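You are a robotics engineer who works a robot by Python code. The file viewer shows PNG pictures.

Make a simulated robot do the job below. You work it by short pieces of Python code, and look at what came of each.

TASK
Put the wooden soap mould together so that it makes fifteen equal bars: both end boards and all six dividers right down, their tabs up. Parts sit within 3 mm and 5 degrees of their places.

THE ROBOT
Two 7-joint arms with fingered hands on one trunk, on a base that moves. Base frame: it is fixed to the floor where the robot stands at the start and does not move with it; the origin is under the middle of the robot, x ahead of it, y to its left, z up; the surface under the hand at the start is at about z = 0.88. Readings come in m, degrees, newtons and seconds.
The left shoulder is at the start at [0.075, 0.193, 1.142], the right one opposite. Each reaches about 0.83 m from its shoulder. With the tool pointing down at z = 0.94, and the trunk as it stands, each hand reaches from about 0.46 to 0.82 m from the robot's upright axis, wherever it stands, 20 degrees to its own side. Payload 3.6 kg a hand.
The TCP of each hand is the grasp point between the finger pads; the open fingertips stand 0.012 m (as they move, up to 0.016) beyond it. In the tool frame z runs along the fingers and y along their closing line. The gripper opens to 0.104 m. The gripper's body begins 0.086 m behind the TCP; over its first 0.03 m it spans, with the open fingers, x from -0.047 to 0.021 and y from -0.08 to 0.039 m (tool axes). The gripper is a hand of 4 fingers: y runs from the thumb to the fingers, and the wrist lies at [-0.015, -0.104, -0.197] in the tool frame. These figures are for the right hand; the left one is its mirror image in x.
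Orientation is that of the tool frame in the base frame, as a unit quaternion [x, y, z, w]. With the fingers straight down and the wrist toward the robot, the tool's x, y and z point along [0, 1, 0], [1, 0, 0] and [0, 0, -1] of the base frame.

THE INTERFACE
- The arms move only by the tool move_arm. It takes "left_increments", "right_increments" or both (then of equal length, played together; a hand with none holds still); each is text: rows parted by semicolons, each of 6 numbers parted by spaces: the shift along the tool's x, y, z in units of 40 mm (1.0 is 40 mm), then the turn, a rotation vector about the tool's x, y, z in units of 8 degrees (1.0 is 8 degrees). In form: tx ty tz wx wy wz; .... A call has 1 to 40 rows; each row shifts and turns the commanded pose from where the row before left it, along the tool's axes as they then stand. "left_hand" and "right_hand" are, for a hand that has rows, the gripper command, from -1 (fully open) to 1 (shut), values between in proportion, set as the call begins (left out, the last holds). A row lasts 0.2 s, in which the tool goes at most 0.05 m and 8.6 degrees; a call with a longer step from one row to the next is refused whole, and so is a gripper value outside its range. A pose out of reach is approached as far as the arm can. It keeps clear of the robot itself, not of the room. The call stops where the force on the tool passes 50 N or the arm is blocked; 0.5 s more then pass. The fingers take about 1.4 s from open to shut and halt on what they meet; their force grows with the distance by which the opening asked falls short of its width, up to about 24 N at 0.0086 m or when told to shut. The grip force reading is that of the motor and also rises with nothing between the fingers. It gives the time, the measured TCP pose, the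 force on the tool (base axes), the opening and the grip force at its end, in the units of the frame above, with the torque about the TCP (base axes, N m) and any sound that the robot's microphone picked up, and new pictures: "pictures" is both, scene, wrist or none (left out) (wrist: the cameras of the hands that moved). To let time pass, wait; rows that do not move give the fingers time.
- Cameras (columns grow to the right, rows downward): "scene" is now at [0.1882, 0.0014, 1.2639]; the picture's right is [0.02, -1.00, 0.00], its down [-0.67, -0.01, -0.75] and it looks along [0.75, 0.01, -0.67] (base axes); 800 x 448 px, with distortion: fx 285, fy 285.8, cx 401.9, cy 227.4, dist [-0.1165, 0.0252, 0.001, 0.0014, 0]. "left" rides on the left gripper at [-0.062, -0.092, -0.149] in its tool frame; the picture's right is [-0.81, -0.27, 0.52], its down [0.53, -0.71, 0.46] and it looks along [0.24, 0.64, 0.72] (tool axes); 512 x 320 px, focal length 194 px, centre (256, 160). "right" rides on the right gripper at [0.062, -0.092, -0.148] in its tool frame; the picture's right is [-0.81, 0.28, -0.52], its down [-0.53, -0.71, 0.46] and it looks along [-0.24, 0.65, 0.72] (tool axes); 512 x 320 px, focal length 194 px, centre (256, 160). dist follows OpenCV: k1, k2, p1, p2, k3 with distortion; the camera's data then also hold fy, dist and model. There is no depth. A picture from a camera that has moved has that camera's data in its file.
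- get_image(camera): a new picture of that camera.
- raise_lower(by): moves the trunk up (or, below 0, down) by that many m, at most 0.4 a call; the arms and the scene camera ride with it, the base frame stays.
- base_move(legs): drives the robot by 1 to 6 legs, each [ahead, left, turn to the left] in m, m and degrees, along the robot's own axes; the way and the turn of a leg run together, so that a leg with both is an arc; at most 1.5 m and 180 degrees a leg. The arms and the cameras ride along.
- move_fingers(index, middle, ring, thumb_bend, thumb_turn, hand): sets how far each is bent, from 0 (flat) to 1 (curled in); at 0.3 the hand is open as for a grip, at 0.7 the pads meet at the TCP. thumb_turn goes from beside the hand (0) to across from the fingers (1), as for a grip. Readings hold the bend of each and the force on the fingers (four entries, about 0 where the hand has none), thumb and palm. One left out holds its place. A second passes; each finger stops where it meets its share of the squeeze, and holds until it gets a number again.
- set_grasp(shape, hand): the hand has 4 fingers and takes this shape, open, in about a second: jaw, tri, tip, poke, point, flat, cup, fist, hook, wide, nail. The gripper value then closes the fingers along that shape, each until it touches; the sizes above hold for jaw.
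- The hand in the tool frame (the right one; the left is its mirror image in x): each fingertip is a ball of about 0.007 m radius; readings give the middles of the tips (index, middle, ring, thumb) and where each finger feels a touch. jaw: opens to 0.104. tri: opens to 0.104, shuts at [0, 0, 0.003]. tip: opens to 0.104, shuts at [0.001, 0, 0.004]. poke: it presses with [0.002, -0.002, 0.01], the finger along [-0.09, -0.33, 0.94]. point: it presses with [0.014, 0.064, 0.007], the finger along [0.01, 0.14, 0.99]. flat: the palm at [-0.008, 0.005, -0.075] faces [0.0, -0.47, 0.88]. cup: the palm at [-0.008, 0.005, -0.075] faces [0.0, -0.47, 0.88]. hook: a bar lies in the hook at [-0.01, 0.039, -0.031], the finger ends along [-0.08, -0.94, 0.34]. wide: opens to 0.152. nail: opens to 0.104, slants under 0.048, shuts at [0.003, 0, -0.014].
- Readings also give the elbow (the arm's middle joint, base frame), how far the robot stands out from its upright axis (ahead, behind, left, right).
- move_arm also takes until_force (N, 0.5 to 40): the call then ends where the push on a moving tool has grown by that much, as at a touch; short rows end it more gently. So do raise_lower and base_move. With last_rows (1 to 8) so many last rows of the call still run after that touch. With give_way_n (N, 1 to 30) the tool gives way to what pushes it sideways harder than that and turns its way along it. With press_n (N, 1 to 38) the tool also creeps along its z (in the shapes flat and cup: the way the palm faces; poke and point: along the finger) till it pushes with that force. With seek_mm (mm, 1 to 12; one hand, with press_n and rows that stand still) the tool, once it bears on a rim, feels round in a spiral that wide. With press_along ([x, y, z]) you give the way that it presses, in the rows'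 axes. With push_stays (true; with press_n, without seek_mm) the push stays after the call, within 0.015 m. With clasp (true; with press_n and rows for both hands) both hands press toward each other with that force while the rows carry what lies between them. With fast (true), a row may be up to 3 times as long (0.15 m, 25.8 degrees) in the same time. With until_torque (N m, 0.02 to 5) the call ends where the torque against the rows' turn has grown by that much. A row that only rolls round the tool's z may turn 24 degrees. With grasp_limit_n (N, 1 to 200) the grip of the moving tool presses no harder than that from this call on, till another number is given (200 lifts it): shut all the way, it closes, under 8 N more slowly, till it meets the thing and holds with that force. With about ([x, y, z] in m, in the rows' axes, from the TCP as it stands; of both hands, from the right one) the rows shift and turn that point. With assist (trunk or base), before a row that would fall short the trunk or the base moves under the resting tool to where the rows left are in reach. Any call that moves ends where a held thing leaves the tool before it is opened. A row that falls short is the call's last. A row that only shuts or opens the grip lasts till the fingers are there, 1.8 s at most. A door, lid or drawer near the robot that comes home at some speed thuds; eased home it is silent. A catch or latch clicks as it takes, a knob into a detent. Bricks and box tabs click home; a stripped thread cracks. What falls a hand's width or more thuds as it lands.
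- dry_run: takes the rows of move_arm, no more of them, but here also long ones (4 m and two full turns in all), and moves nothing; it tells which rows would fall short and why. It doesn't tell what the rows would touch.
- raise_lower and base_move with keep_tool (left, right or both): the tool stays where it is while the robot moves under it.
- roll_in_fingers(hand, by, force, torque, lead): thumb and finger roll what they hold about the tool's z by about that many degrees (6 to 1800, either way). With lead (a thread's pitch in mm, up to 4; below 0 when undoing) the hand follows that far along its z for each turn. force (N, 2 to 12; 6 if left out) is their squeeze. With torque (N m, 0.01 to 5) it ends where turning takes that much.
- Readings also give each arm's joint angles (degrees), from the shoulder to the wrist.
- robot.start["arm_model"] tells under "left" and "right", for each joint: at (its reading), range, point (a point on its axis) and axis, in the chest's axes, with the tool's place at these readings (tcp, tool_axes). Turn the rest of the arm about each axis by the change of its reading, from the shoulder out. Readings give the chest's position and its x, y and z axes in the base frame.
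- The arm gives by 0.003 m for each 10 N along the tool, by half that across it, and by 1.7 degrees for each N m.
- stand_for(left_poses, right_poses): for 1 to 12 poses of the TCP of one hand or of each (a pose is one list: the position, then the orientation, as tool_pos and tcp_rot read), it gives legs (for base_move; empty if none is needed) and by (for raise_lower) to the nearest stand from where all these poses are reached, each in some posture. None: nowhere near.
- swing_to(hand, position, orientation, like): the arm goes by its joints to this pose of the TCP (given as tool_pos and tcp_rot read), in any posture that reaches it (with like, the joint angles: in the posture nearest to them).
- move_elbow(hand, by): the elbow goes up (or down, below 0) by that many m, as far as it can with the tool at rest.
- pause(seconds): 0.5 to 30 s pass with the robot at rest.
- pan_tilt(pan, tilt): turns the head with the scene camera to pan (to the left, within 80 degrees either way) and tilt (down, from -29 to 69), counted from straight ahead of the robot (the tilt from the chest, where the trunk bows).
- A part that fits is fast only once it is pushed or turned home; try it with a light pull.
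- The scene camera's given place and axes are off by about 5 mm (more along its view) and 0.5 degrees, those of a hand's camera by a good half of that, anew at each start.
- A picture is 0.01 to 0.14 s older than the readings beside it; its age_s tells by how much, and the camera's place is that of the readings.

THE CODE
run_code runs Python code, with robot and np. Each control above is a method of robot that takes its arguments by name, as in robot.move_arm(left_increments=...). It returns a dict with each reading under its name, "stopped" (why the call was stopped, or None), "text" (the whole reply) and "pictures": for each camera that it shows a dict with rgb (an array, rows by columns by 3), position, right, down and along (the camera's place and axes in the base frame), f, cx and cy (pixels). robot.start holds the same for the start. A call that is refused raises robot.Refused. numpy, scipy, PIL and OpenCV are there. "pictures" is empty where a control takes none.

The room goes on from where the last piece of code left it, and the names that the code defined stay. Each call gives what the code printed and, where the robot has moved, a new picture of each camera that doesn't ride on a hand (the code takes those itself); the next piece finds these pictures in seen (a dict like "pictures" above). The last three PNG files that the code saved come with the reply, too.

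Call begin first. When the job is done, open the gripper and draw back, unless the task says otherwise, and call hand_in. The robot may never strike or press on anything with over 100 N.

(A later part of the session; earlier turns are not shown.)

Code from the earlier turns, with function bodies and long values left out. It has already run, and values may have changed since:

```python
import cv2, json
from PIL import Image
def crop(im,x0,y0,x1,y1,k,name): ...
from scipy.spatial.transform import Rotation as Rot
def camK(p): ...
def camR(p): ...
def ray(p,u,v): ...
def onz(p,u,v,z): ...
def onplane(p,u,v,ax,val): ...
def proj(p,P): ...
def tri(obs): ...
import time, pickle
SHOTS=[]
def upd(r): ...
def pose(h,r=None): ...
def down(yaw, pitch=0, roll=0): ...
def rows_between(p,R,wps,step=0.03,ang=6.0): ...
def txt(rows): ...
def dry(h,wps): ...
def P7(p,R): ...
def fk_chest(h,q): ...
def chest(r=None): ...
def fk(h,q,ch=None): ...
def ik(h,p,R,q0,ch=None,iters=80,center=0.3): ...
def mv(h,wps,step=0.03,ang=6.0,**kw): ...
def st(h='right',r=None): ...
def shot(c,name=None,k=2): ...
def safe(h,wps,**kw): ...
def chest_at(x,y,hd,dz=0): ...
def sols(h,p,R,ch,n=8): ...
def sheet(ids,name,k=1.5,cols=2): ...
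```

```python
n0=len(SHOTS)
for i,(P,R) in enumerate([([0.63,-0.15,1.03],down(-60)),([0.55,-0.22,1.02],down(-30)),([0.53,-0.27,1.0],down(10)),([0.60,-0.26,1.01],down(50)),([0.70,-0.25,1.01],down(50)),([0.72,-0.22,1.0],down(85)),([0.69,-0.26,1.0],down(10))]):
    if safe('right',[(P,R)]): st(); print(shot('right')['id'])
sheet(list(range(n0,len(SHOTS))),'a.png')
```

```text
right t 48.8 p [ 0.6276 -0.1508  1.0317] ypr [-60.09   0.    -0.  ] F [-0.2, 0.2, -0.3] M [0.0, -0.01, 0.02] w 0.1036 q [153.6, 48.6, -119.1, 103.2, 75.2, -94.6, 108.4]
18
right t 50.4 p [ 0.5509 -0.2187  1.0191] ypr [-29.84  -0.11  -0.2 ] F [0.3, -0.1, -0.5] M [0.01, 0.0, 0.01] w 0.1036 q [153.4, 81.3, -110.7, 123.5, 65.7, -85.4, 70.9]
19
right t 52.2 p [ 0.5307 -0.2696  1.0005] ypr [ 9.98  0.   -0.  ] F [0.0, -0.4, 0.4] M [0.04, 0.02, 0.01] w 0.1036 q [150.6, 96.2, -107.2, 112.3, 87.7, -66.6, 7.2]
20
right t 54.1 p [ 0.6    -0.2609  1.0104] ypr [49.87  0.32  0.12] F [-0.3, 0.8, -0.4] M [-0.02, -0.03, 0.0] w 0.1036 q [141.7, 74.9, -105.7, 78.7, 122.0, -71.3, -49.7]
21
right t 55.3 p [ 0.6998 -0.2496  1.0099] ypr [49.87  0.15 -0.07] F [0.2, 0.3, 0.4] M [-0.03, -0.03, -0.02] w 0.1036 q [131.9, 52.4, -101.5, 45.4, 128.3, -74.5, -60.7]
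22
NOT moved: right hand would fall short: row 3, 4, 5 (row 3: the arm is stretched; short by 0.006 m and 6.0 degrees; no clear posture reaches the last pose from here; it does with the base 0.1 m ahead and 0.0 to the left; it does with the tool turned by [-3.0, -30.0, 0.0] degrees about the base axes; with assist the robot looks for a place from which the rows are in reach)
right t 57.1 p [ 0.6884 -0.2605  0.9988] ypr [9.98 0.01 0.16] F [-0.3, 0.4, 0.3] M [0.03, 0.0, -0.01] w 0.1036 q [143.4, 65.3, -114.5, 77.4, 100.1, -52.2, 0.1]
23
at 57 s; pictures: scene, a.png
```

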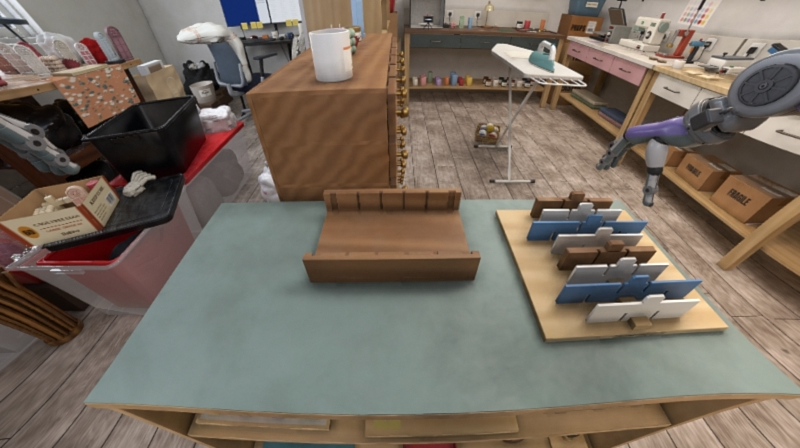

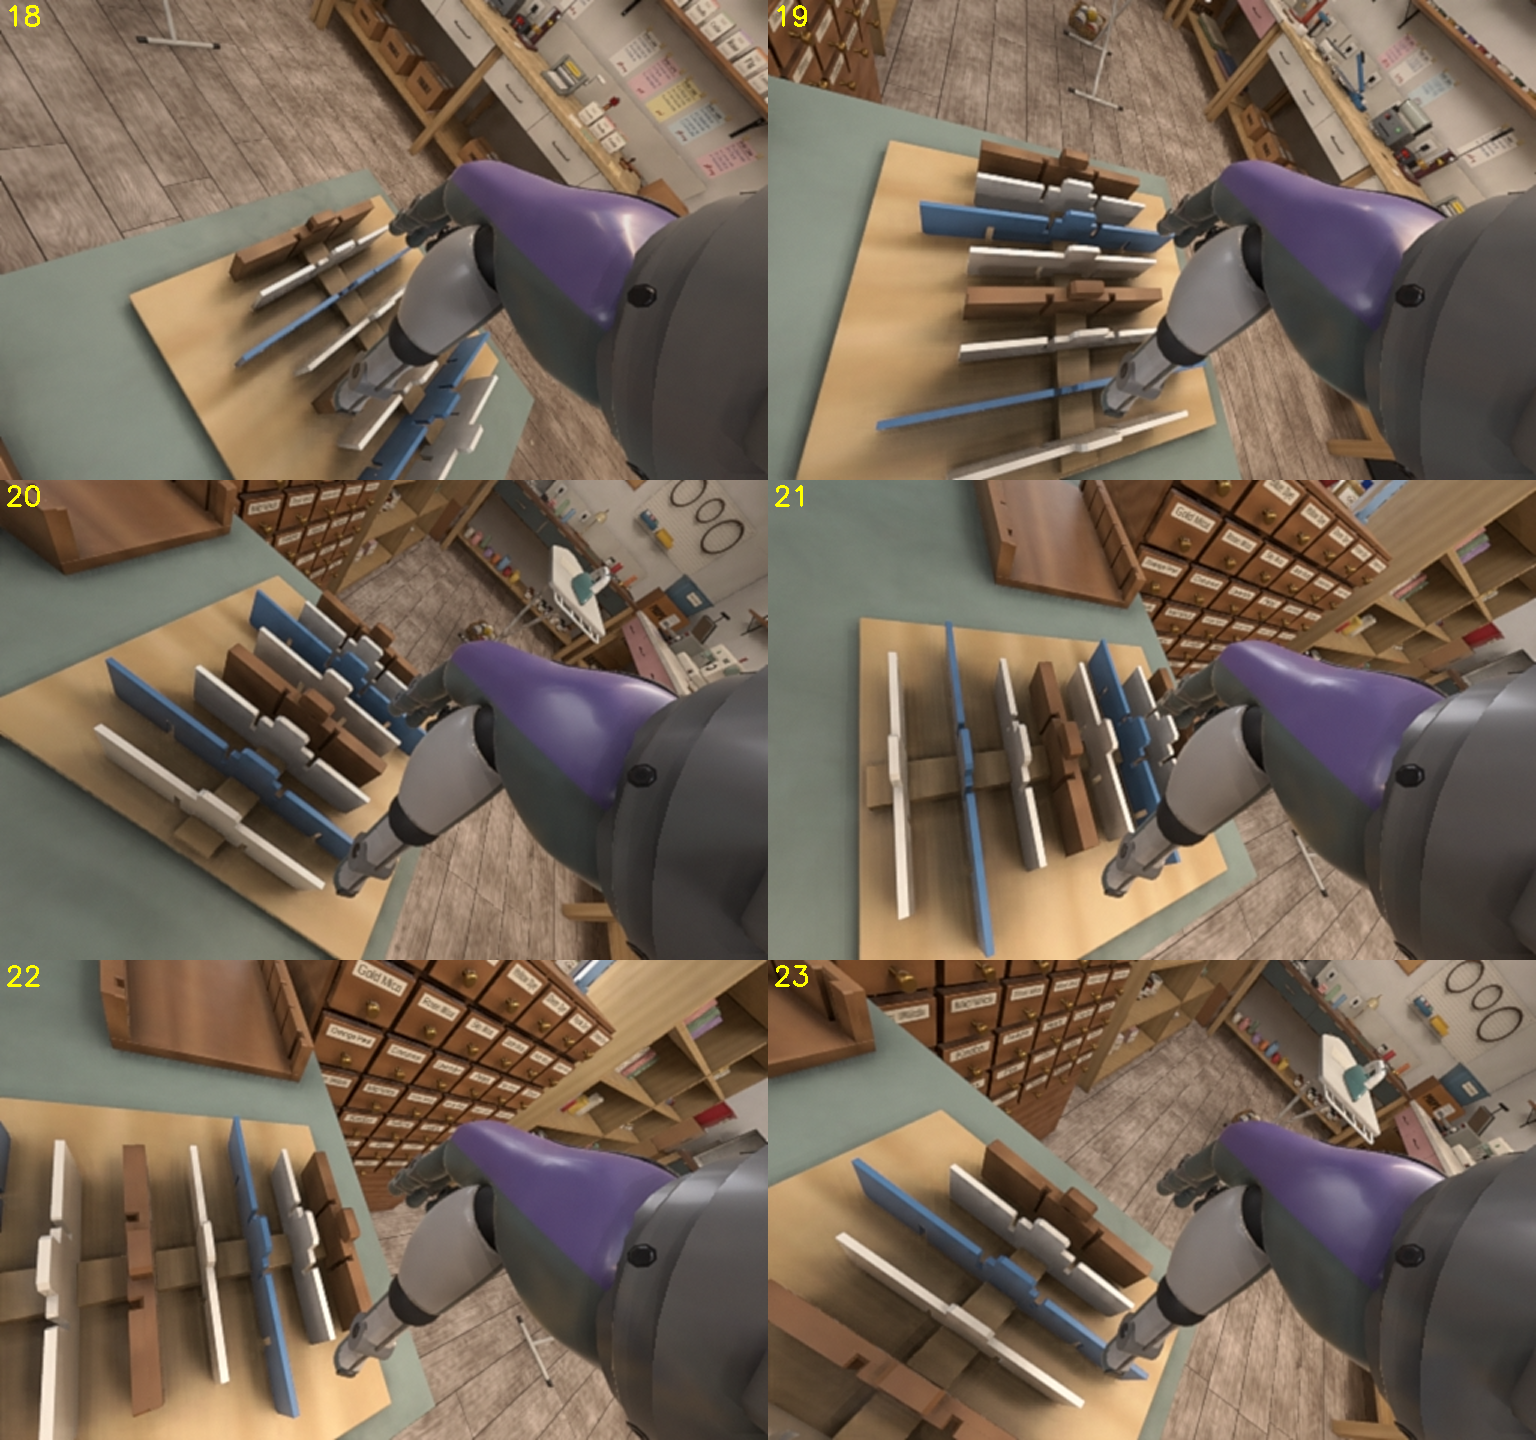

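```python
def T3(*o,k=3): 
    X,res=tri([(SHOTS[i],u/k,v/k) for i,u,v in o]); return X,res
pts=dict(
 near_out_R=[(7,1318,230),(9,1263,311),(5,1481,494),(8,945,312)],
 near_in_R=[(7,1268,239),(9,1213,331),(5,1451,472),(8,923,330)],
 far_out_R=[(6,1152,177),(7,889,283),(9,793,467),(10,995,266)],
 far_in_R=[(6,1181,186),(7,910,281),(9,821,461),(10,1029,274)],
 far_out_L=[(6,745,540),(10,613,783)],
 near_in_L=[(6,946,873),(5,940,735)],
 floor_far_R=[(9,860,499),(10,1047,338),(6,1182,253)],
 rack_FL_top=[(9,845,388),(10,1137,211),(6,1306,145),(7,965,237)],
 blue2_topL=[(1,281,318),(0,514,270)],
 blue2_botL=[(1,288,378),(0,502,324)],
 blue2_topR=[(1,771,604),(2,752,560)],
 w5_topL=[(1,298,428),(0,537,345),(2,203,871)],
 w5_topR=[(1,688,640),(0,804,518),(2,722,653)],
 b4_topL=[(1,206,512),(0,498,394)],
 b4_topR=[(1,651,728),(0,784,568)],
 b8_topL=[(1,469,285),(2,161,516)],
 w3_topL=[(1,105,594),(0,453,441)],
 w7_topL=[(1,423,322),(2,170,611)],
 w5_tabL=[(1,489,505),(0,668,404)],
 w5_tabR=[(1,553,543),(0,713,434)],
)
for k,o in pts.items():
    X,res=T3(*o); print(k,X,[list(map(float,x)) for x in res])
print(onz(SHOTS[0],328/3,578/3,0.935),onz(SHOTS[0],307/3,456/3,0.935))
```

```text
near_out_R [0.5586 0.0248 0.9352] [[0.0, 0.7], [-0.6, 1.2], [0.1, -0.2], [-0.1, -1.1]]
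near_in_R [0.5731 0.0234 0.9318] [[0.6, 0.6], [-0.9, 0.5], [-0.4, 0.3], [-0.5, -0.8]]
far_out_R [0.7429 0.0374 0.9444] [[-0.4, -0.5], [-1.2, -0.2], [0.5, -0.1], [1.6, 1.0]]
far_in_R [0.7307 0.0343 0.94  ] [[-0.8, -0.3], [-0.3, 0.2], [0.1, -0.7], [0.9, 0.7]]
far_out_L [0.7403 0.3081 0.9377] [[-0.3, -0.2], [0.4, 0.2]]
near_in_L [0.5655 0.3026 0.9391] [[0.7, 0.0], [-0.4, -0.1]]
floor_far_R [0.7289 0.0359 0.8995] [[-0.3, -0.4], [1.0, 0.9], [-0.8, -0.4]]
rack_FL_top [ 0.7358 -0.0481  0.8927] [[0.0, -0.7], [1.4, 1.2], [-0.8, -0.3], [-0.8, 0.1]]
blue2_topL [ 0.645  -0.0881  0.9393] [[0.2, 0.5], [-0.1, -0.3]]
blue2_botL [ 0.6433 -0.0895  0.9007] [[0.7, 1.4], [-0.4, -1.1]]
blue2_topR [ 0.6491 -0.3208  0.9378] [[0.7, -0.2], [-0.5, 0.6]]
w5_topL [ 0.6109 -0.1217  0.9382] [[0.5, -0.1], [-0.0, 0.1], [-0.5, 0.6]]
w5_topR [ 0.6136 -0.2893  0.9352] [[0.6, -0.2], [-0.5, -0.1], [0.2, 0.2]]
b4_topL [ 0.5701 -0.1253  0.9431] [[-0.1, -0.2], [0.1, 0.1]]
b4_topR [ 0.5722 -0.2855  0.9419] [[-0.5, -0.4], [0.4, 0.3]]
b8_topL [ 0.7125 -0.1213  0.9393] [[0.2, 0.0], [-0.3, 0.2]]
w3_topL [ 0.5396 -0.1242  0.9412] [[0.0, 0.0], [-0.0, -0.0]]
w7_topL [ 0.6828 -0.1201  0.9358] [[0.8, 0.1], [-1.0, 0.8]]
w5_tabL [ 0.6146 -0.1908  0.9514] [[-0.1, -0.2], [0.1, 0.1]]
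w5_tabR [ 0.6129 -0.2182  0.9532] [[-0.0, -0.1], [0.0, 0.0]]
[ 0.4721 -0.1235  0.935 ] [ 0.5068 -0.089   0.935 ]
at 57 s; pictures: none, as the robot has not moved
```

```python
from scipy.optimize import least_squares
from scipy.ndimage import map_coordinates, gaussian_filter
PAR=dict(mx=0.651,my=0.168,mth=1.0,mz=0.938,fz=0.895,tz=0.88,mL=0.137,wi=0.079,wo=0.093,gd=0.006,gp=0.0465,gw=0.006,ge=0.121,gew=0.014,
  rx=0.595,ry=-0.207,rth=1.0,rhx=0.142,rhy=0.156,rz=0.892,
  Lw=0.083,Lb=0.117,Le=0.083,Tw=0.005,Tb=0.005,Te=0.012,H=0.046,He=0.046,tabw=0.015,tabh=0.016,sw=0.006,sp=0.0275,sd=0.023,egd=0.006)
KIND=['wd','b','wu','e','wd','b','wu','e']
for i,x in enumerate([0.475,0.509,0.543,0.578,0.614,0.648,0.684,0.719]):
    PAR.update({f'x{i}':x,f'y{i}':-0.205,f'th{i}':1.0,f'ln{i}':0.0})
for c in ['left','right','scene']:
    for k in ['tx','ty','tz','rx','ry','rz','f']: PAR[c+k]=0.0
def rotz(d):
    a=np.radians(d);c,s_=np.cos(a),np.sin(a);return np.array([[c,-s_,0],[s_,c,0],[0,0,1.]])
def roty(d):
    a=np.radians(d);c,s_=np.cos(a),np.sin(a);return np.array([[c,0,s_],[0,1,0],[-s_,0,c]])
def rotx(d):
    a=np.radians(d);c,s_=np.cos(a),np.sin(a);return np.array([[1,0,0],[0,c,-s_],[0,s_,c]])
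def grooves(P):
    return [(-P['ge'],P['gew'])]+[(k*P['gp'],P['gw']) for k in (-1.5,-.5,.5,1.5)]+[(P['ge'],P['gew'])]
def mould_geom(P):
    E=[];B=[];L,wi,wo,z,fz,tz,gd=[P[k] for k in('mL','wi','wo','mz','fz','tz','gd')]
    B.append(([-wo,-L,tz],[wo,L,fz]))
    G=grooves(P); ys=[-L]+[v for c,w in G for v in(c-w/2,c+w/2)]+[L]
    for sg in(-1,1):
        E+=[([sg*wo,-L,z],[sg*wo,L,z]),([sg*wo,-L,tz],[sg*wo,L,tz])]
        B.append(([min(sg*wo,sg*(wi+gd)),-L,fz],[max(sg*wo,sg*(wi+gd)),L,z]))
        for j in range(0,len(ys),2):
            a,b=ys[j],ys[j+1]
            B.append(([min(sg*wi,sg*(wi+gd)),a,fz],[max(sg*wi,sg*(wi+gd)),b,z]))
            E.append(([sg*wi,a+(0.002 if j else 0),z],[sg*wi,b-(0.002 if j<len(ys)-2 else 0),z]))
            E+=[([sg*wi,a,fz],[sg*wi,a,z-0.004]),([sg*wi,b,fz],[sg*wi,b,z-0.004])]
        for c,w in G: E.append(([sg*(wi+gd),c-w/2,z],[sg*(wi+gd),c+w/2,z]))
        for e in(-L,L): E+=[([sg*wi,e,z],[sg*wo,e,z]),([sg*wo,e,z],[sg*wo,e,tz])]
    for e in(-L,L): E+=[([-wi,e,fz],[wi,e,fz]),([-wo,e,tz],[wo,e,tz])]
    return np.array(E),np.array(B)
def part_geom(P,kind):
    # local: x thickness, y length, z up from the bottom
    k=kind[0]; L=P['L'+k];t=P['T'+k]/2;H=P['He' if k=='e' else 'H'];tw=P['tabw'];th=P['tabh'];sw=P['sw']/2;sd=P['sd']
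    up={'wu':[-P['sp'],P['sp']],'b':[-P['gp']/2,P['gp']/2]}.get(kind,[])
    dn={'wd':[-P['sp'],P['sp']],'b':[-1.5*P['gp'],1.5*P['gp']]}.get(kind,[])
    E=[];B=[([-t,-tw,H],[t,tw,H+th])]
    cuts=sorted([(c,'u') for c in up]+[(c,'d') for c in dn]); y=-L
    for c,w in cuts:
        B.append(([-t,y,0],[t,c-sw,H])); B.append(([-t,c-sw,0 if w=='u' else sd],[t,c+sw,H-sd if w=='u' else H])); y=c+sw
    B.append(([-t,y,0],[t,L,H]))
    gaps=sorted([(c-sw-.003,c+sw+.003) for c in(up if k!='e' else [-P['sp'],P['sp']])]+[(-tw-.001,tw+.001)])
    ys=[-L]+[v for g in gaps for v in g]+[L]
    for x in(-t,t):
        for j in range(0,len(ys),2):
            if j in(0,len(ys)-2): E.append(([x,ys[j],H],[x,ys[j+1],H]))
        E.append(([x,-tw+.004,H+th],[x,tw-.004,H+th]))
        for sg in(-1,1):
            E+=[([x,sg*L,0.004],[x,sg*L,H]),([x,sg*tw,H+.001],[x,sg*tw,H+th-.004]),([x,sg*(L-.004),0],[x,sg*(L-.04),0])]
        for c in up:
            for sg in(-1,1): E.append(([x,c+sg*sw,H-sd],[x,c+sg*sw,H-.004]))
        for c in dn:
            for sg in(-1,1): E.append(([x,c+sg*sw,.004],[x,c+sg*sw,sd]))
    for sg in(-1,1): E.append(([-t,sg*L,H],[t,sg*L,H]))
    if k=='e':
        for c in(-P['sp'],P['sp']):
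            for sg in(-1,1): E.append(([-t,c+sg*sw,0],[-t,c+sg*sw,H-.004]))
            E.append(([-t+P['egd'],c-sw,H],[-t+P['egd'],c+sw,H]))
    return np.array(E),np.array(B)
def rack_geom(P):
    a,b,z,tz=P['rhx'],P['rhy'],P['rz'],P['tz'];E=[]
    for zz in(z,tz):
        E+=[([-a,-b,zz],[a,-b,zz]),([-a,b,zz],[a,b,zz]),([-a,-b,zz],[-a,b,zz]),([a,-b,zz],[a,b,zz])]
    return np.array(E),np.array([([-a,-b,tz],[a,b,z]),([-a+.005,-.015,z],[a-.005,.015,z+.012])])
def objs0(P):
    O=[('mould',rotz(P['mth']),np.array([P['mx'],P['my'],0]),*mould_geom(P)),('rack',rotz(P['rth']),np.array([P['rx'],P['ry'],0]),*rack_geom(P))]
    for i,k in enumerate(KIND): O.append((f'p{i}',rotz(P[f'th{i}'])@roty(P[f'ln{i}']),np.array([P[f'x{i}'],P[f'y{i}'],P['rz']]),*part_geom(P,k)))
    return O
def campose(p,P):
    c=p['cam']
    if '_R' not in p: p['_R']=camR(p)
    R=p['_R']; o=np.array(p['position'])+R@np.array([P[c+'tx'],P[c+'ty'],P[c+'tz']])
    R=R@Rot.from_rotvec(np.radians([P[c+'rx'],P[c+'ry'],P[c+'rz']])).as_matrix()
    i=p['id']
    if f's{i}tx' in P:
        o=o+np.array([P[f's{i}tx'],P[f's{i}ty'],P[f's{i}tz']]); R=Rot.from_rotvec(np.radians([P[f's{i}rx'],P[f's{i}ry'],P[f's{i}rz']])).as_matrix()@R
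    return o,R
def cproj(p,P,X,cp=None):
    o,R=cp or campose(p,P); c=(X-o)@R; z=np.maximum(c[:,2],1e-3); x=c[:,0]/z;y=c[:,1]/z
    if 'dist' in p:
        k1,k2,p1,p2,k3=p['dist']; r2=x*x+y*y; g=1+k1*r2+k2*r2*r2
        x,y=x*g+2*p1*x*y+p2*(r2+2*x*x),y*g+p1*(r2+2*y*y)+2*p2*x*y
    fs=1+P[p['cam']+'f']
    return np.c_[p['f']*fs*x+p['cx']-.5,p.get('fy',p['f'])*fs*y+p['cy']-.5]
def visible(o,X,O,eps=0.0004):
    v=np.ones(len(X),bool)
    for n,R,t,E,B in O:
        ol=(o-t)@R; d=(X-t)@R-ol; d[np.abs(d)<1e-9]=1e-9
        lo=B[:,0]+eps*0.25; hi=B[:,1]-eps*0.25
        t1=(lo[None]-ol)/d[:,None];t2=(hi[None]-ol)/d[:,None]
        tn=np.minimum(t1,t2).max(2);tf=np.maximum(t1,t2).min(2)
        v&=~((tn<tf)&(tn<1-0.002)&(tf>0)).any(1)
    return v
def wedges(O): return np.concatenate([E@R.T+t for n,R,t,E,B in O])
def handmask(c):
    poly=np.array([(665,790),(690,745),(705,700),(770,650),(795,590),(835,500),(810,500),(770,465),(780,430),(890,355),(915,320),(980,310),(1170,370),(1290,390),(1360,420),(1536,370),(1536,960),(1250,960),(1190,820),(1080,750),(1000,630),(880,720),(820,745),(790,800),(730,810),(705,845),(670,835)])/3
    m=np.zeros((320,512),np.uint8); cv2.fillPoly(m,[poly.astype(np.int32)],1); m=cv2.dilate(m,np.ones((7,7)))
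    return m[:,::-1] if c=='left' else m
HM={c:handmask(c) for c in('left','right')}
def samples(p,P,O,sp=1.5):
    W=wedges(O); cp=campose(p,P); o,R=cp
    dist=np.linalg.norm(W.mean(1)-o,axis=1); n=np.maximum(1,(np.linalg.norm(W[:,1]-W[:,0],axis=1)/dist*p['f']/sp).astype(int))
    ei=np.repeat(np.arange(len(W)),n); tt=np.concatenate([(np.arange(k)+.5)/k for k in n])
    X=W[ei,0]+(W[ei,1]-W[ei,0])*tt[:,None]
    uv=cproj(p,P,X,cp); h,w=p['rgb'].shape[:2]
    c=(X-o)@R
    ok=(c[:,2]>0.03)&(np.abs(c[:,0]/c[:,2])<2)&(uv[:,0]>4)&(uv[:,0]<w-5)&(uv[:,1]>4)&(uv[:,1]<h-5)
    ei,tt,X,uv=ei[ok],tt[ok],X[ok],uv[ok]
    ok=visible(o,X,O)
    m=p.get('mask',HM.get(p['cam']))
    if m is not None: ok&=m[uv[:,1].round().astype(int),uv[:,0].round().astype(int)]==0
    ei,tt,X,uv=ei[ok],tt[ok],X[ok],uv[ok]
    d=W[ei,1]-W[ei,0]; d/=np.linalg.norm(d,axis=1)[:,None]
    tg=cproj(p,P,X+d*1e-4,cp)-uv; tg/=np.linalg.norm(tg,axis=1)[:,None]+1e-12
    return ei,tt,uv,np.c_[-tg[:,1],tg[:,0]]
def overlay(p,P,O,k=3,box=None,col=(255,255,0)):
    im=cv2.resize(p['rgb'],None,fx=k,fy=k,interpolation=cv2.INTER_CUBIC)
    ei,tt,uv,nr=samples(p,P,O,sp=3/k if k>3 else 1.2)
    for u,v in (uv+.5)*k-.5: im[int(round(v)),int(round(u))]=col; im[int(round(v)),int(round(u))+1]=col
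    if box: im=im[box[1]*k:box[3]*k,box[0]*k:box[2]*k]
    return im
def save(im,n): Image.fromarray(np.ascontiguousarray(im)).save(n)
O=objs0(PAR)
save(overlay(SHOTS[12],PAR,O),'a.png');save(overlay(SHOTS[1],PAR,O),'b.png');save(overlay(SHOTS[9],PAR,O),'c.png')
print([(p['id'],p['cam']) for p in SHOTS])
```

```text
[(0, 'right'), (1, 'right'), (2, 'right'), (3, 'scene'), (4, 'scene'), (5, 'left'), (6, 'left'), (7, 'left'), (8, 'left'), (9, 'left'), (10, 'left'), (11, 'right'), (12, 'right'), (13, 'right'), (14, 'right'), (15, 'right'), (16, 'right'), (17, 'right'), (18, 'right'), (19, 'right'), (20, 'right'), (21, 'right'), (22, 'right'), (23, 'right')]
at 57 s; pictures: a.png, b.png, c.png
```

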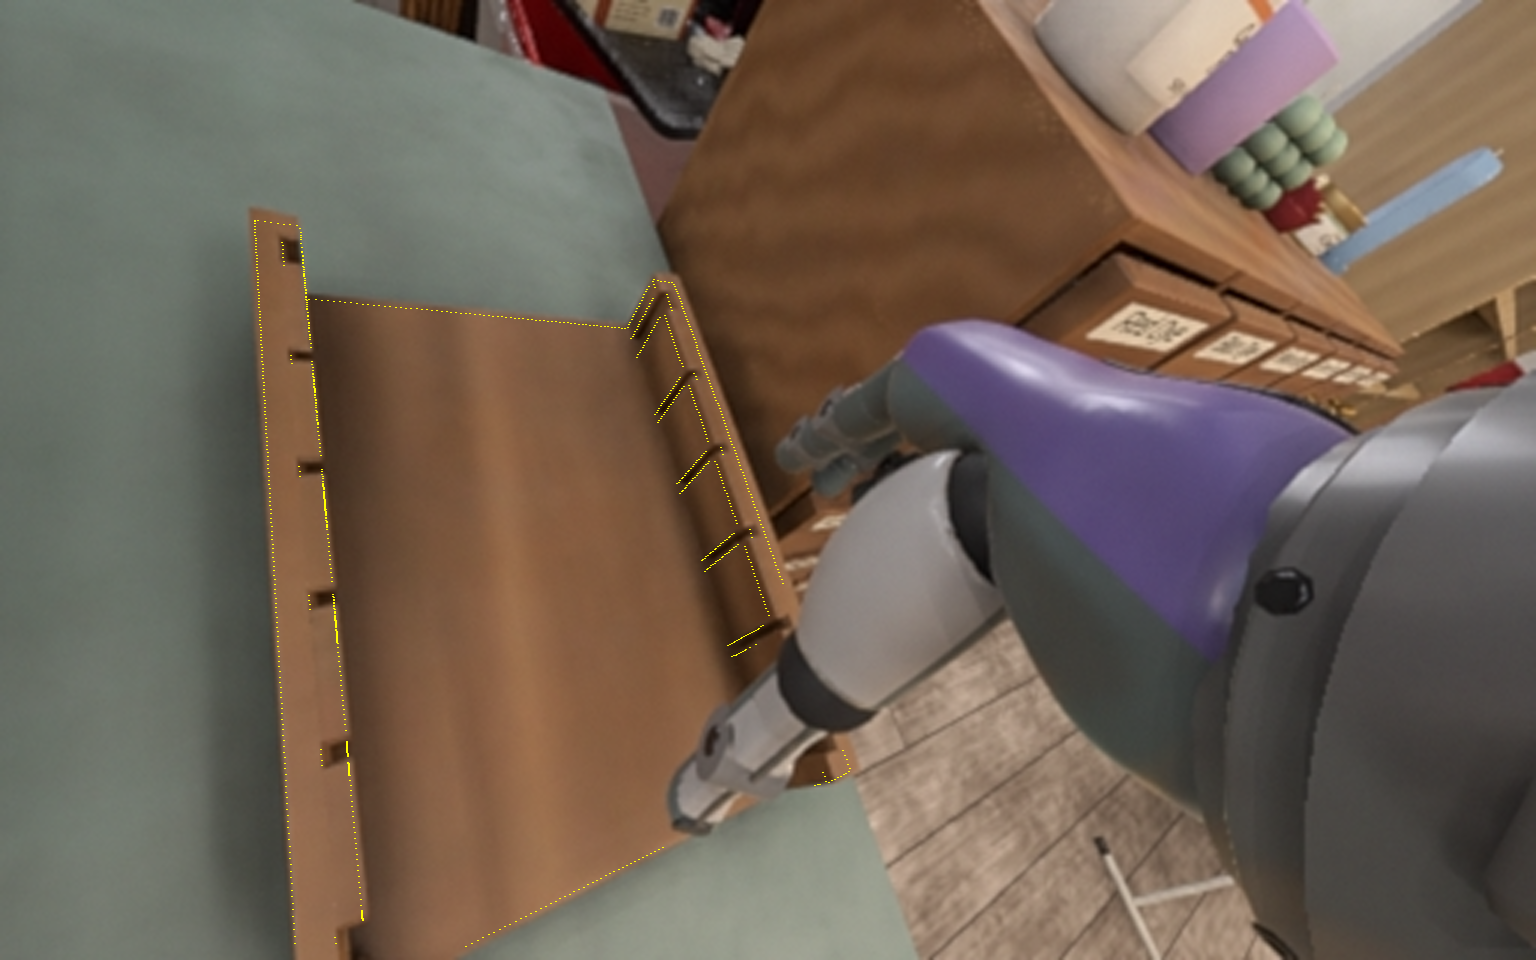

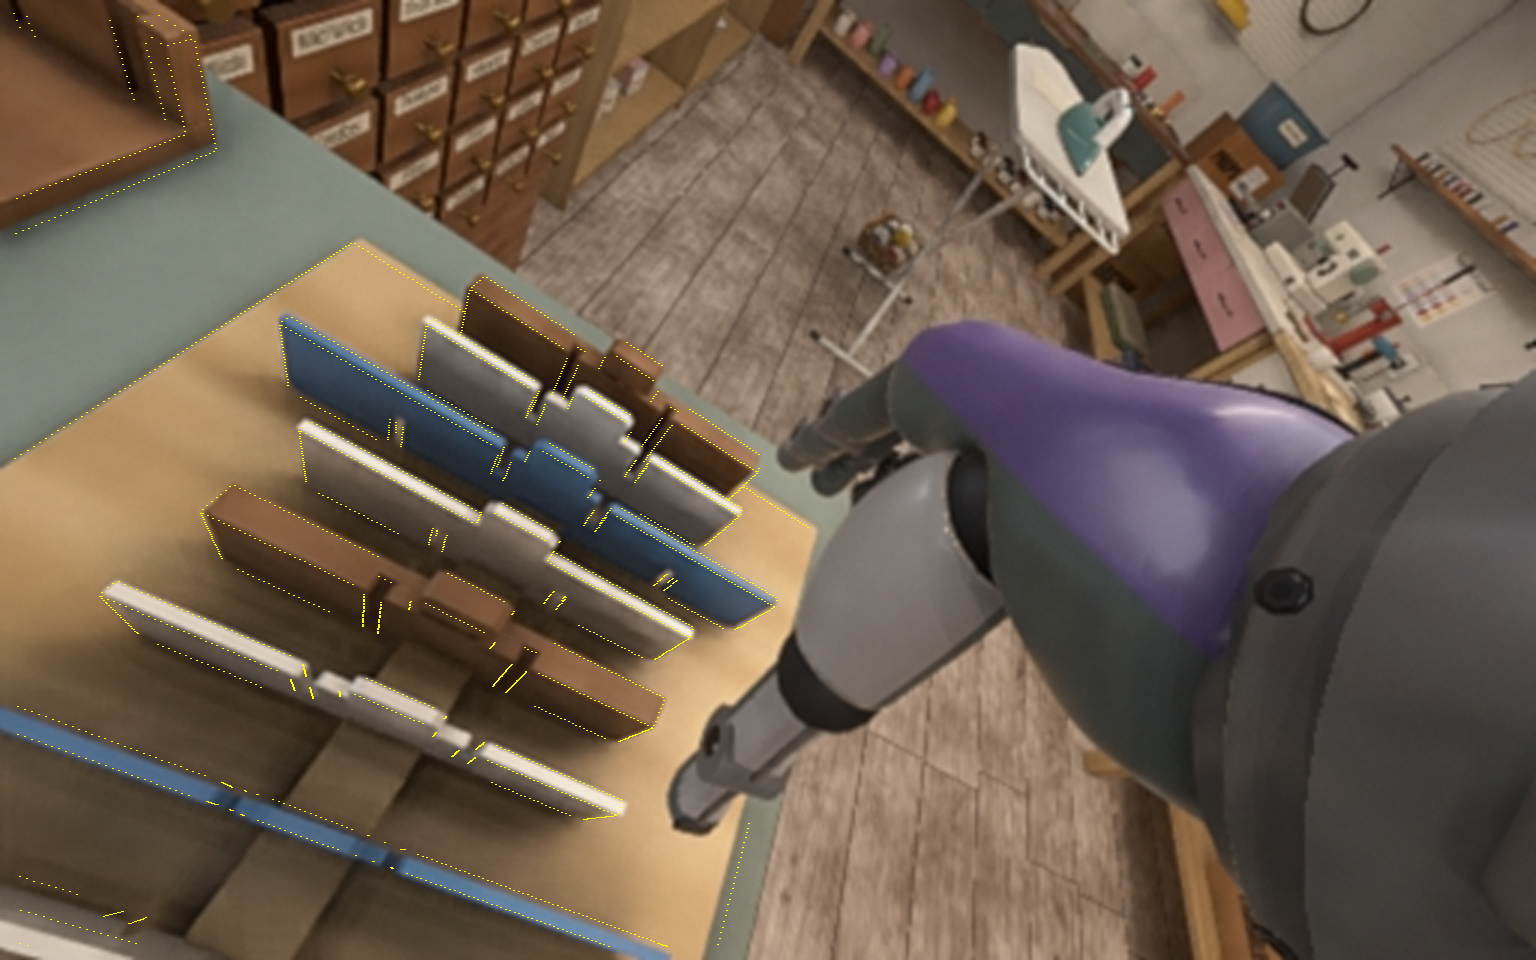

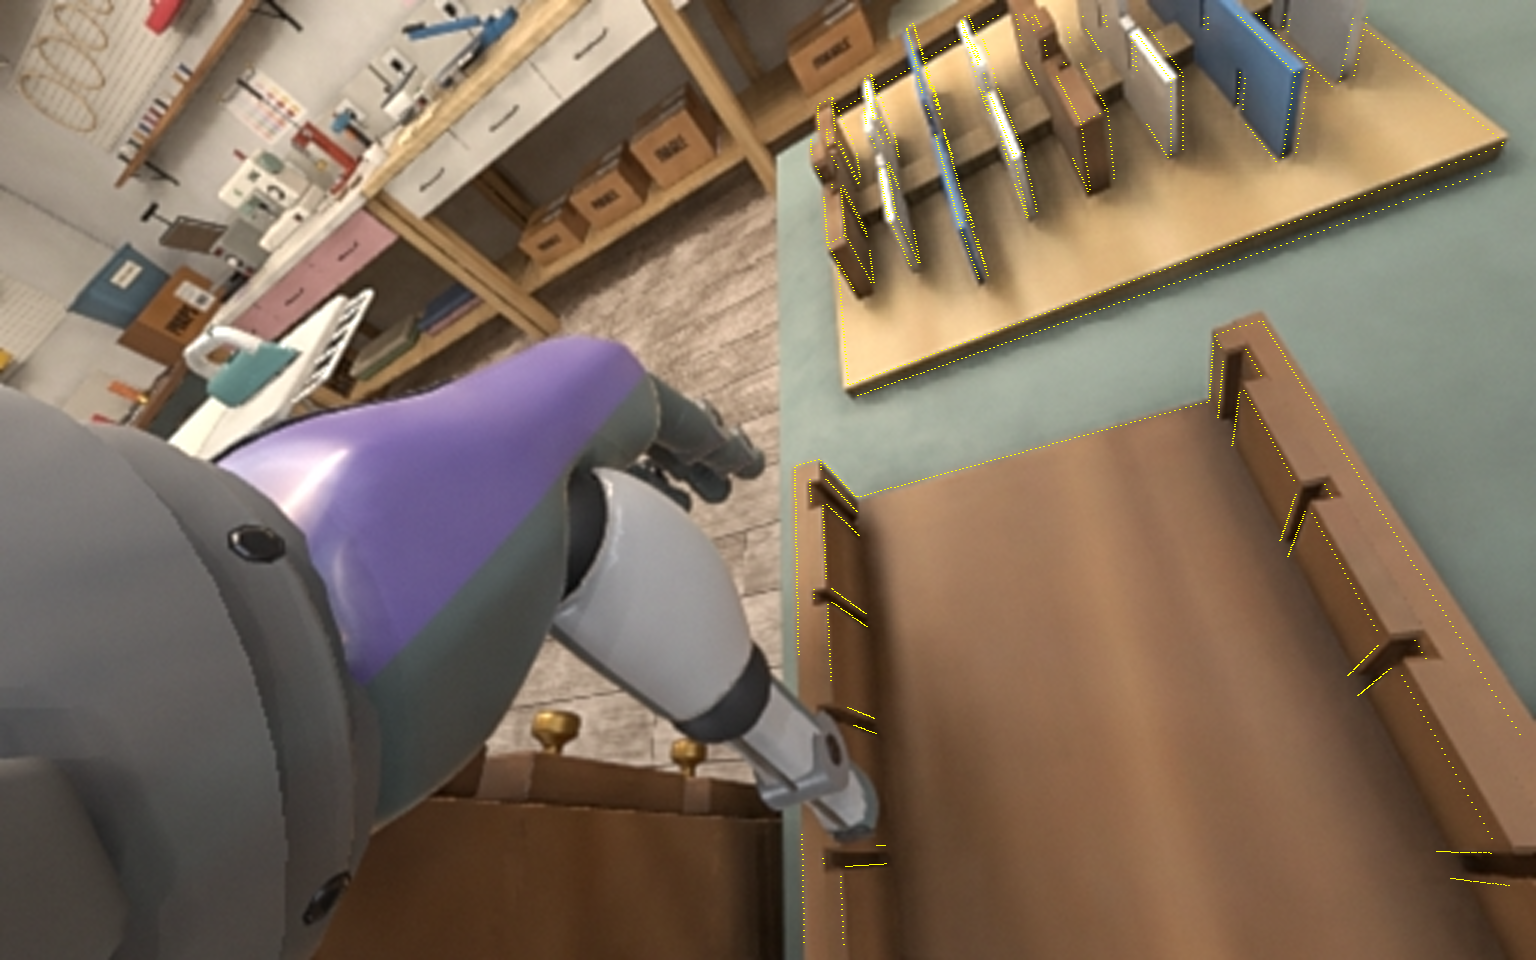

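```python
def match(p,P,O,rad,sp=1.5,sel=None):
    ei,tt,uv,nr=samples(p,P,O,sp)
    if sel is not None:
        k=sel[ei]; ei,tt,uv,nr=ei[k],tt[k],uv[k],nr[k]
    if len(ei)==0: return ei,tt,uv,nr,np.zeros(0)
    if '_f' not in p: p['_f']=[gaussian_filter(p['rgb'][:,:,c].astype(float),0.5) for c in range(3)]
    ss=np.arange(-rad-1,rad+1.01,0.25); tg=np.c_[nr[:,1],-nr[:,0]]; prof=0
    for a in(-1,0,1):
        q=uv[:,None]+nr[:,None]*ss[None,:,None]+a*tg[:,None]
        prof=prof+np.stack([map_coordinates(f,[q[...,1],q[...,0]],order=1,mode='nearest') for f in p['_f']],-1)/3
    g=np.linalg.norm(prof[:,4:]-prof[:,:-4],axis=-1); sc=ss[2:-2]
    pk=(g[:,1:-1]>=g[:,:-2])&(g[:,1:-1]>g[:,2:])
    score=np.where(pk,np.minimum(g[:,1:-1],40)*np.exp(-.5*(sc[1:-1]/(rad*0.7))**2),0)
    j=score.argmax(1)+1; r=np.arange(len(j)); gm=g[r,j]
    den=g[r,j-1]-2*gm+g[r,j+1]; off=sc[j]+0.25*0.5*(g[r,j-1]-g[r,j+1])/np.where(den<-1e-6,den,-1e9)
    ok=(score.max(1)>0)&(gm>6)
    w=np.minimum(gm,30)/30
    return ei[ok],tt[ok],(uv+nr*off[:,None])[ok],nr[ok],w[ok]
def stepof(k):
    return 0.02 if (k.endswith(('rx','ry','rz')) and len(k)>2) or k.startswith(('th','ln')) or k.endswith('th') or k.startswith('a_') else 1e-4
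def fit(P,objf,shots,free,prior,rads=(4,3,2,1.5,1.5),sp=2.0,sigpx=1.0,verbose=True,selfn=None):
    P=dict(P)
    for rad in rads:
        O=objf(P); sel=selfn(O) if selfn else None
        M=[match(p,P,O,rad,sp,sel) for p in shots]
        def res1(p,m,Q,W):
            ei,tt,q,nr,w=m; X=W[ei,0]+(W[ei,1]-W[ei,0])*tt[:,None]
            return ((cproj(p,Q,X)-q)*nr).sum(1)
        for it in range(2):
            W0=wedges(objf(P)); r0=[res1(p,m,P,W0) for p,m in zip(shots,M)]; offs=np.cumsum([0]+[len(x) for x in r0]); r=np.concatenate(r0)
            J=np.zeros((len(r),len(free)))
            for j,k in enumerate(free):
                Q=dict(P); h=stepof(k); Q[k]+=h
                iscam=k.startswith(('left','right','scene')); isshot=k[0]=='s' and k[1].isdigit()
                W=W0 if(iscam or isshot) else wedges(objf(Q))
                for a,(p,m) in enumerate(zip(shots,M)):
                    if iscam and not k.startswith(p['cam']): continue
                    if isshot and k[1:-2]!=str(p['id']): continue
                    J[offs[a]:offs[a+1],j]=(res1(p,m,Q,W)-r0[a])/h
            w=np.concatenate([m[4] for m in M])/(1+(r/(rad*0.3))**2)/sigpx**2
            A=J.T@(J*w[:,None]); b=-J.T@(w*r)
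            for j,k in enumerate(free):
                mu,sg=prior.get(k,(P[k],2.0 if stepof(k)>1e-3 else 0.005)); A[j,j]+=1/sg**2; b[j]+=(mu-P[k])/sg**2
            d=np.linalg.solve(A,b)
            for j,k in enumerate(free): P[k]+=d[j]
        if verbose: print('rad',rad,'n',len(r),'med',np.median(np.abs(r)).round(3))
    sd=dict(zip(free,np.sqrt(np.diag(np.linalg.inv(A)))))
    return P,sd
def shotpars(P,prior,shots,st_=0.0004,sr=0.1):
    ks=[]
    for p in shots:
        for k in['tx','ty','tz','rx','ry','rz']:
            n=f"s{p['id']}{k}"; P.setdefault(n,0.0); prior[n]=(0,st_ if k[0]=='t' else sr); ks.append(n)
    return ks
PRI={}
for c in['left','right','scene']:
    for k in['tx','ty','tz']: PRI[c+k]=(0,0.004)
    for k in['rx','ry','rz']: PRI[c+k]=(0,0.5)
    PRI[c+'f']=(0,0.003)
t0=time.time()
free=[k for k in PAR]
P1,sd=fit(PAR,objs0,SHOTS,free,PRI,rads=(4,3,2.5),sp=3)
free2=free+shotpars(P1,PRI,SHOTS)
P1,sd=fit(P1,objs0,SHOTS,free2,PRI,rads=(2.5,2,1.5,1.5),sp=2)
def show(P,sd,ks): print('  '.join(f"{k}={P[k]*(1 if stepof(k)>1e-3 else 1000):.2f}({sd.get(k,0)*(1 if stepof(k)>1e-3 else 1000):.2f})" for k in ks))
show(P1,sd,free); print(time.time()-t0)
for p in SHOTS: print(p['id'],np.round([P1[f"s{p['id']}{k}"]*(1000 if k[0]=='t' else 1) for k in['tx','ty','tz','rx','ry','rz']],2))
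O=objs0(P1)
save(overlay(SHOTS[12],P1,O),'a.png');save(overlay(SHOTS[1],P1,O),'b.png');save(overlay(SHOTS[9],P1,O),'c.png')
```

```text
rad 4 n 18719 med 0.679
rad 3 n 18961 med 0.525
rad 2.5 n 18823 med 0.474
rad 2.5 n 28725 med 0.254
rad 2 n 28695 med 0.192
rad 1.5 n 28413 med 0.184
rad 1.5 n 28423 med 0.183
mx=651.46(0.21)  my=166.40(0.21)  mth=1.13(0.04)  mz=940.37(1.70)  fz=895.11(1.70)  tz=882.11(1.71)  mL=138.04(0.13)  wi=79.23(0.07)  wo=94.31(0.09)  gd=6.70(0.08)  gp=46.09(0.05)  gw=4.74(0.08)  ge=119.19(0.15)  gew=12.99(0.21)  rx=595.61(0.23)  ry=-206.12(0.23)  rth=0.89(0.05)  rhx=145.10(0.13)  rhy=152.48(0.14)  rz=892.43(1.70)  Lw=83.36(0.09)  Lb=117.22(0.14)  Le=82.74(0.10)  Tw=4.48(0.04)  Tb=4.15(0.05)  Te=12.01(0.07)  H=45.48(0.11)  He=45.10(0.15)  tabw=13.98(0.08)  tabh=16.36(0.12)  sw=4.89(0.10)  sp=27.06(0.06)  sd=23.61(5.00)  egd=6.65(0.18)  x0=473.49(0.25)  y0=-207.96(0.25)  th0=0.88(0.06)  ln0=0.15(0.12)  x1=508.74(0.24)  y1=-207.52(0.25)  th1=0.88(0.05)  ln1=-0.14(0.13)  x2=543.88(0.24)  y2=-206.84(0.22)  th2=0.87(0.06)  ln2=-0.15(0.14)  x3=578.64(0.24)  y3=-206.33(0.22)  th3=0.83(0.06)  ln3=0.26(0.15)  x4=614.20(0.23)  y4=-205.75(0.23)  th4=0.84(0.06)  ln4=-0.42(0.13)  x5=649.14(0.24)  y5=-205.24(0.22)  th5=0.87(0.05)  ln5=-0.33(0.15)  x6=684.31(0.26)  y6=-204.72(0.22)  th6=0.88(0.07)  ln6=-0.38(0.18)  x7=719.04(0.29)  y7=-204.22(0.23)  th7=0.94(0.08)  ln7=-0.15(0.26)  lefttx=0.11(0.93)  leftty=-2.00(0.83)  lefttz=-1.10(1.27)  leftrx=0.24(0.06)  leftry=-0.30(0.06)  leftrz=0.29(0.06)  leftf=0.33(1.03)  righttx=-1.56(0.90)  rightty=-0.52(0.80)  righttz=0.42(1.25)  rightrx=-0.05(0.04)  rightry=0.26(0.04)  rightrz=-0.21(0.04)  rightf=-0.46(0.74)  scenetx=2.51(0.58)  scenety=-1.37(1.35)  scenetz=-0.84(1.48)  scenerx=-0.07(0.08)  scenery=-0.17(0.08)  scenerz=-0.10(0.08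)  scenef=0.53(1.84)
36.10746717453003
0 [-0.    0.05 -0.26  0.01  0.11 -0.05]
1 [ 0.19 -0.31 -0.04 -0.07  0.02 -0.09]
2 [-0.74 -0.09 -0.01 -0.06  0.1   0.15]
3 [ 0.07  0.02 -0.02 -0.    0.02  0.01]
4 [-0.06 -0.05  0.04  0.   -0.01 -0.01]
5 [ 0.08 -0.16 -0.01 -0.09 -0.04  0.1 ]
6 [ 0.14 -0.47  0.17 -0.11 -0.02  0.08]
7 [-0.42  0.09  0.35  0.05  0.02  0.29]
8 [ 0.27 -0.03  0.71 -0.08 -0.04  0.16]
9 [ 0.88 -0.14 -0.77  0.   -0.2  -0.36]
10 [-0.44 -0.05 -0.44  0.04  0.17 -0.28]
11 [ 0.66  0.11 -0.27 -0.   -0.09 -0.03]
12 [-0.29 -0.56 -0.55 -0.19  0.15 -0.19]
13 [ 0.37  0.04  0.07 -0.01 -0.12 -0.09]
14 [-0.74  0.42  0.48  0.15  0.16 -0.07]
15 [-0.08  0.35 -0.35  0.02  0.03 -0.03]
16 [-0.28 -0.37 -0.41 -0.03  0.06 -0.1 ]
17 [-0.06  0.72  0.4   0.02  0.03  0.58]
18 [ 0.96 -0.    0.08 -0.03 -0.15 -0.09]
19 [ 0.1  -0.26  0.28  0.11 -0.1  -0.17]
20 [-0.78  0.39 -0.49  0.07  0.15 -0.13]
21 [-0.12  0.06  0.26 -0.01 -0.06 -0.1 ]
22 [ 0.7   0.7   0.27  0.19 -0.1  -0.01]
23 [-0.39 -0.48  0.52 -0.13 -0.04  0.42]
at 57 s; pictures: a.png, b.png, c.png
```

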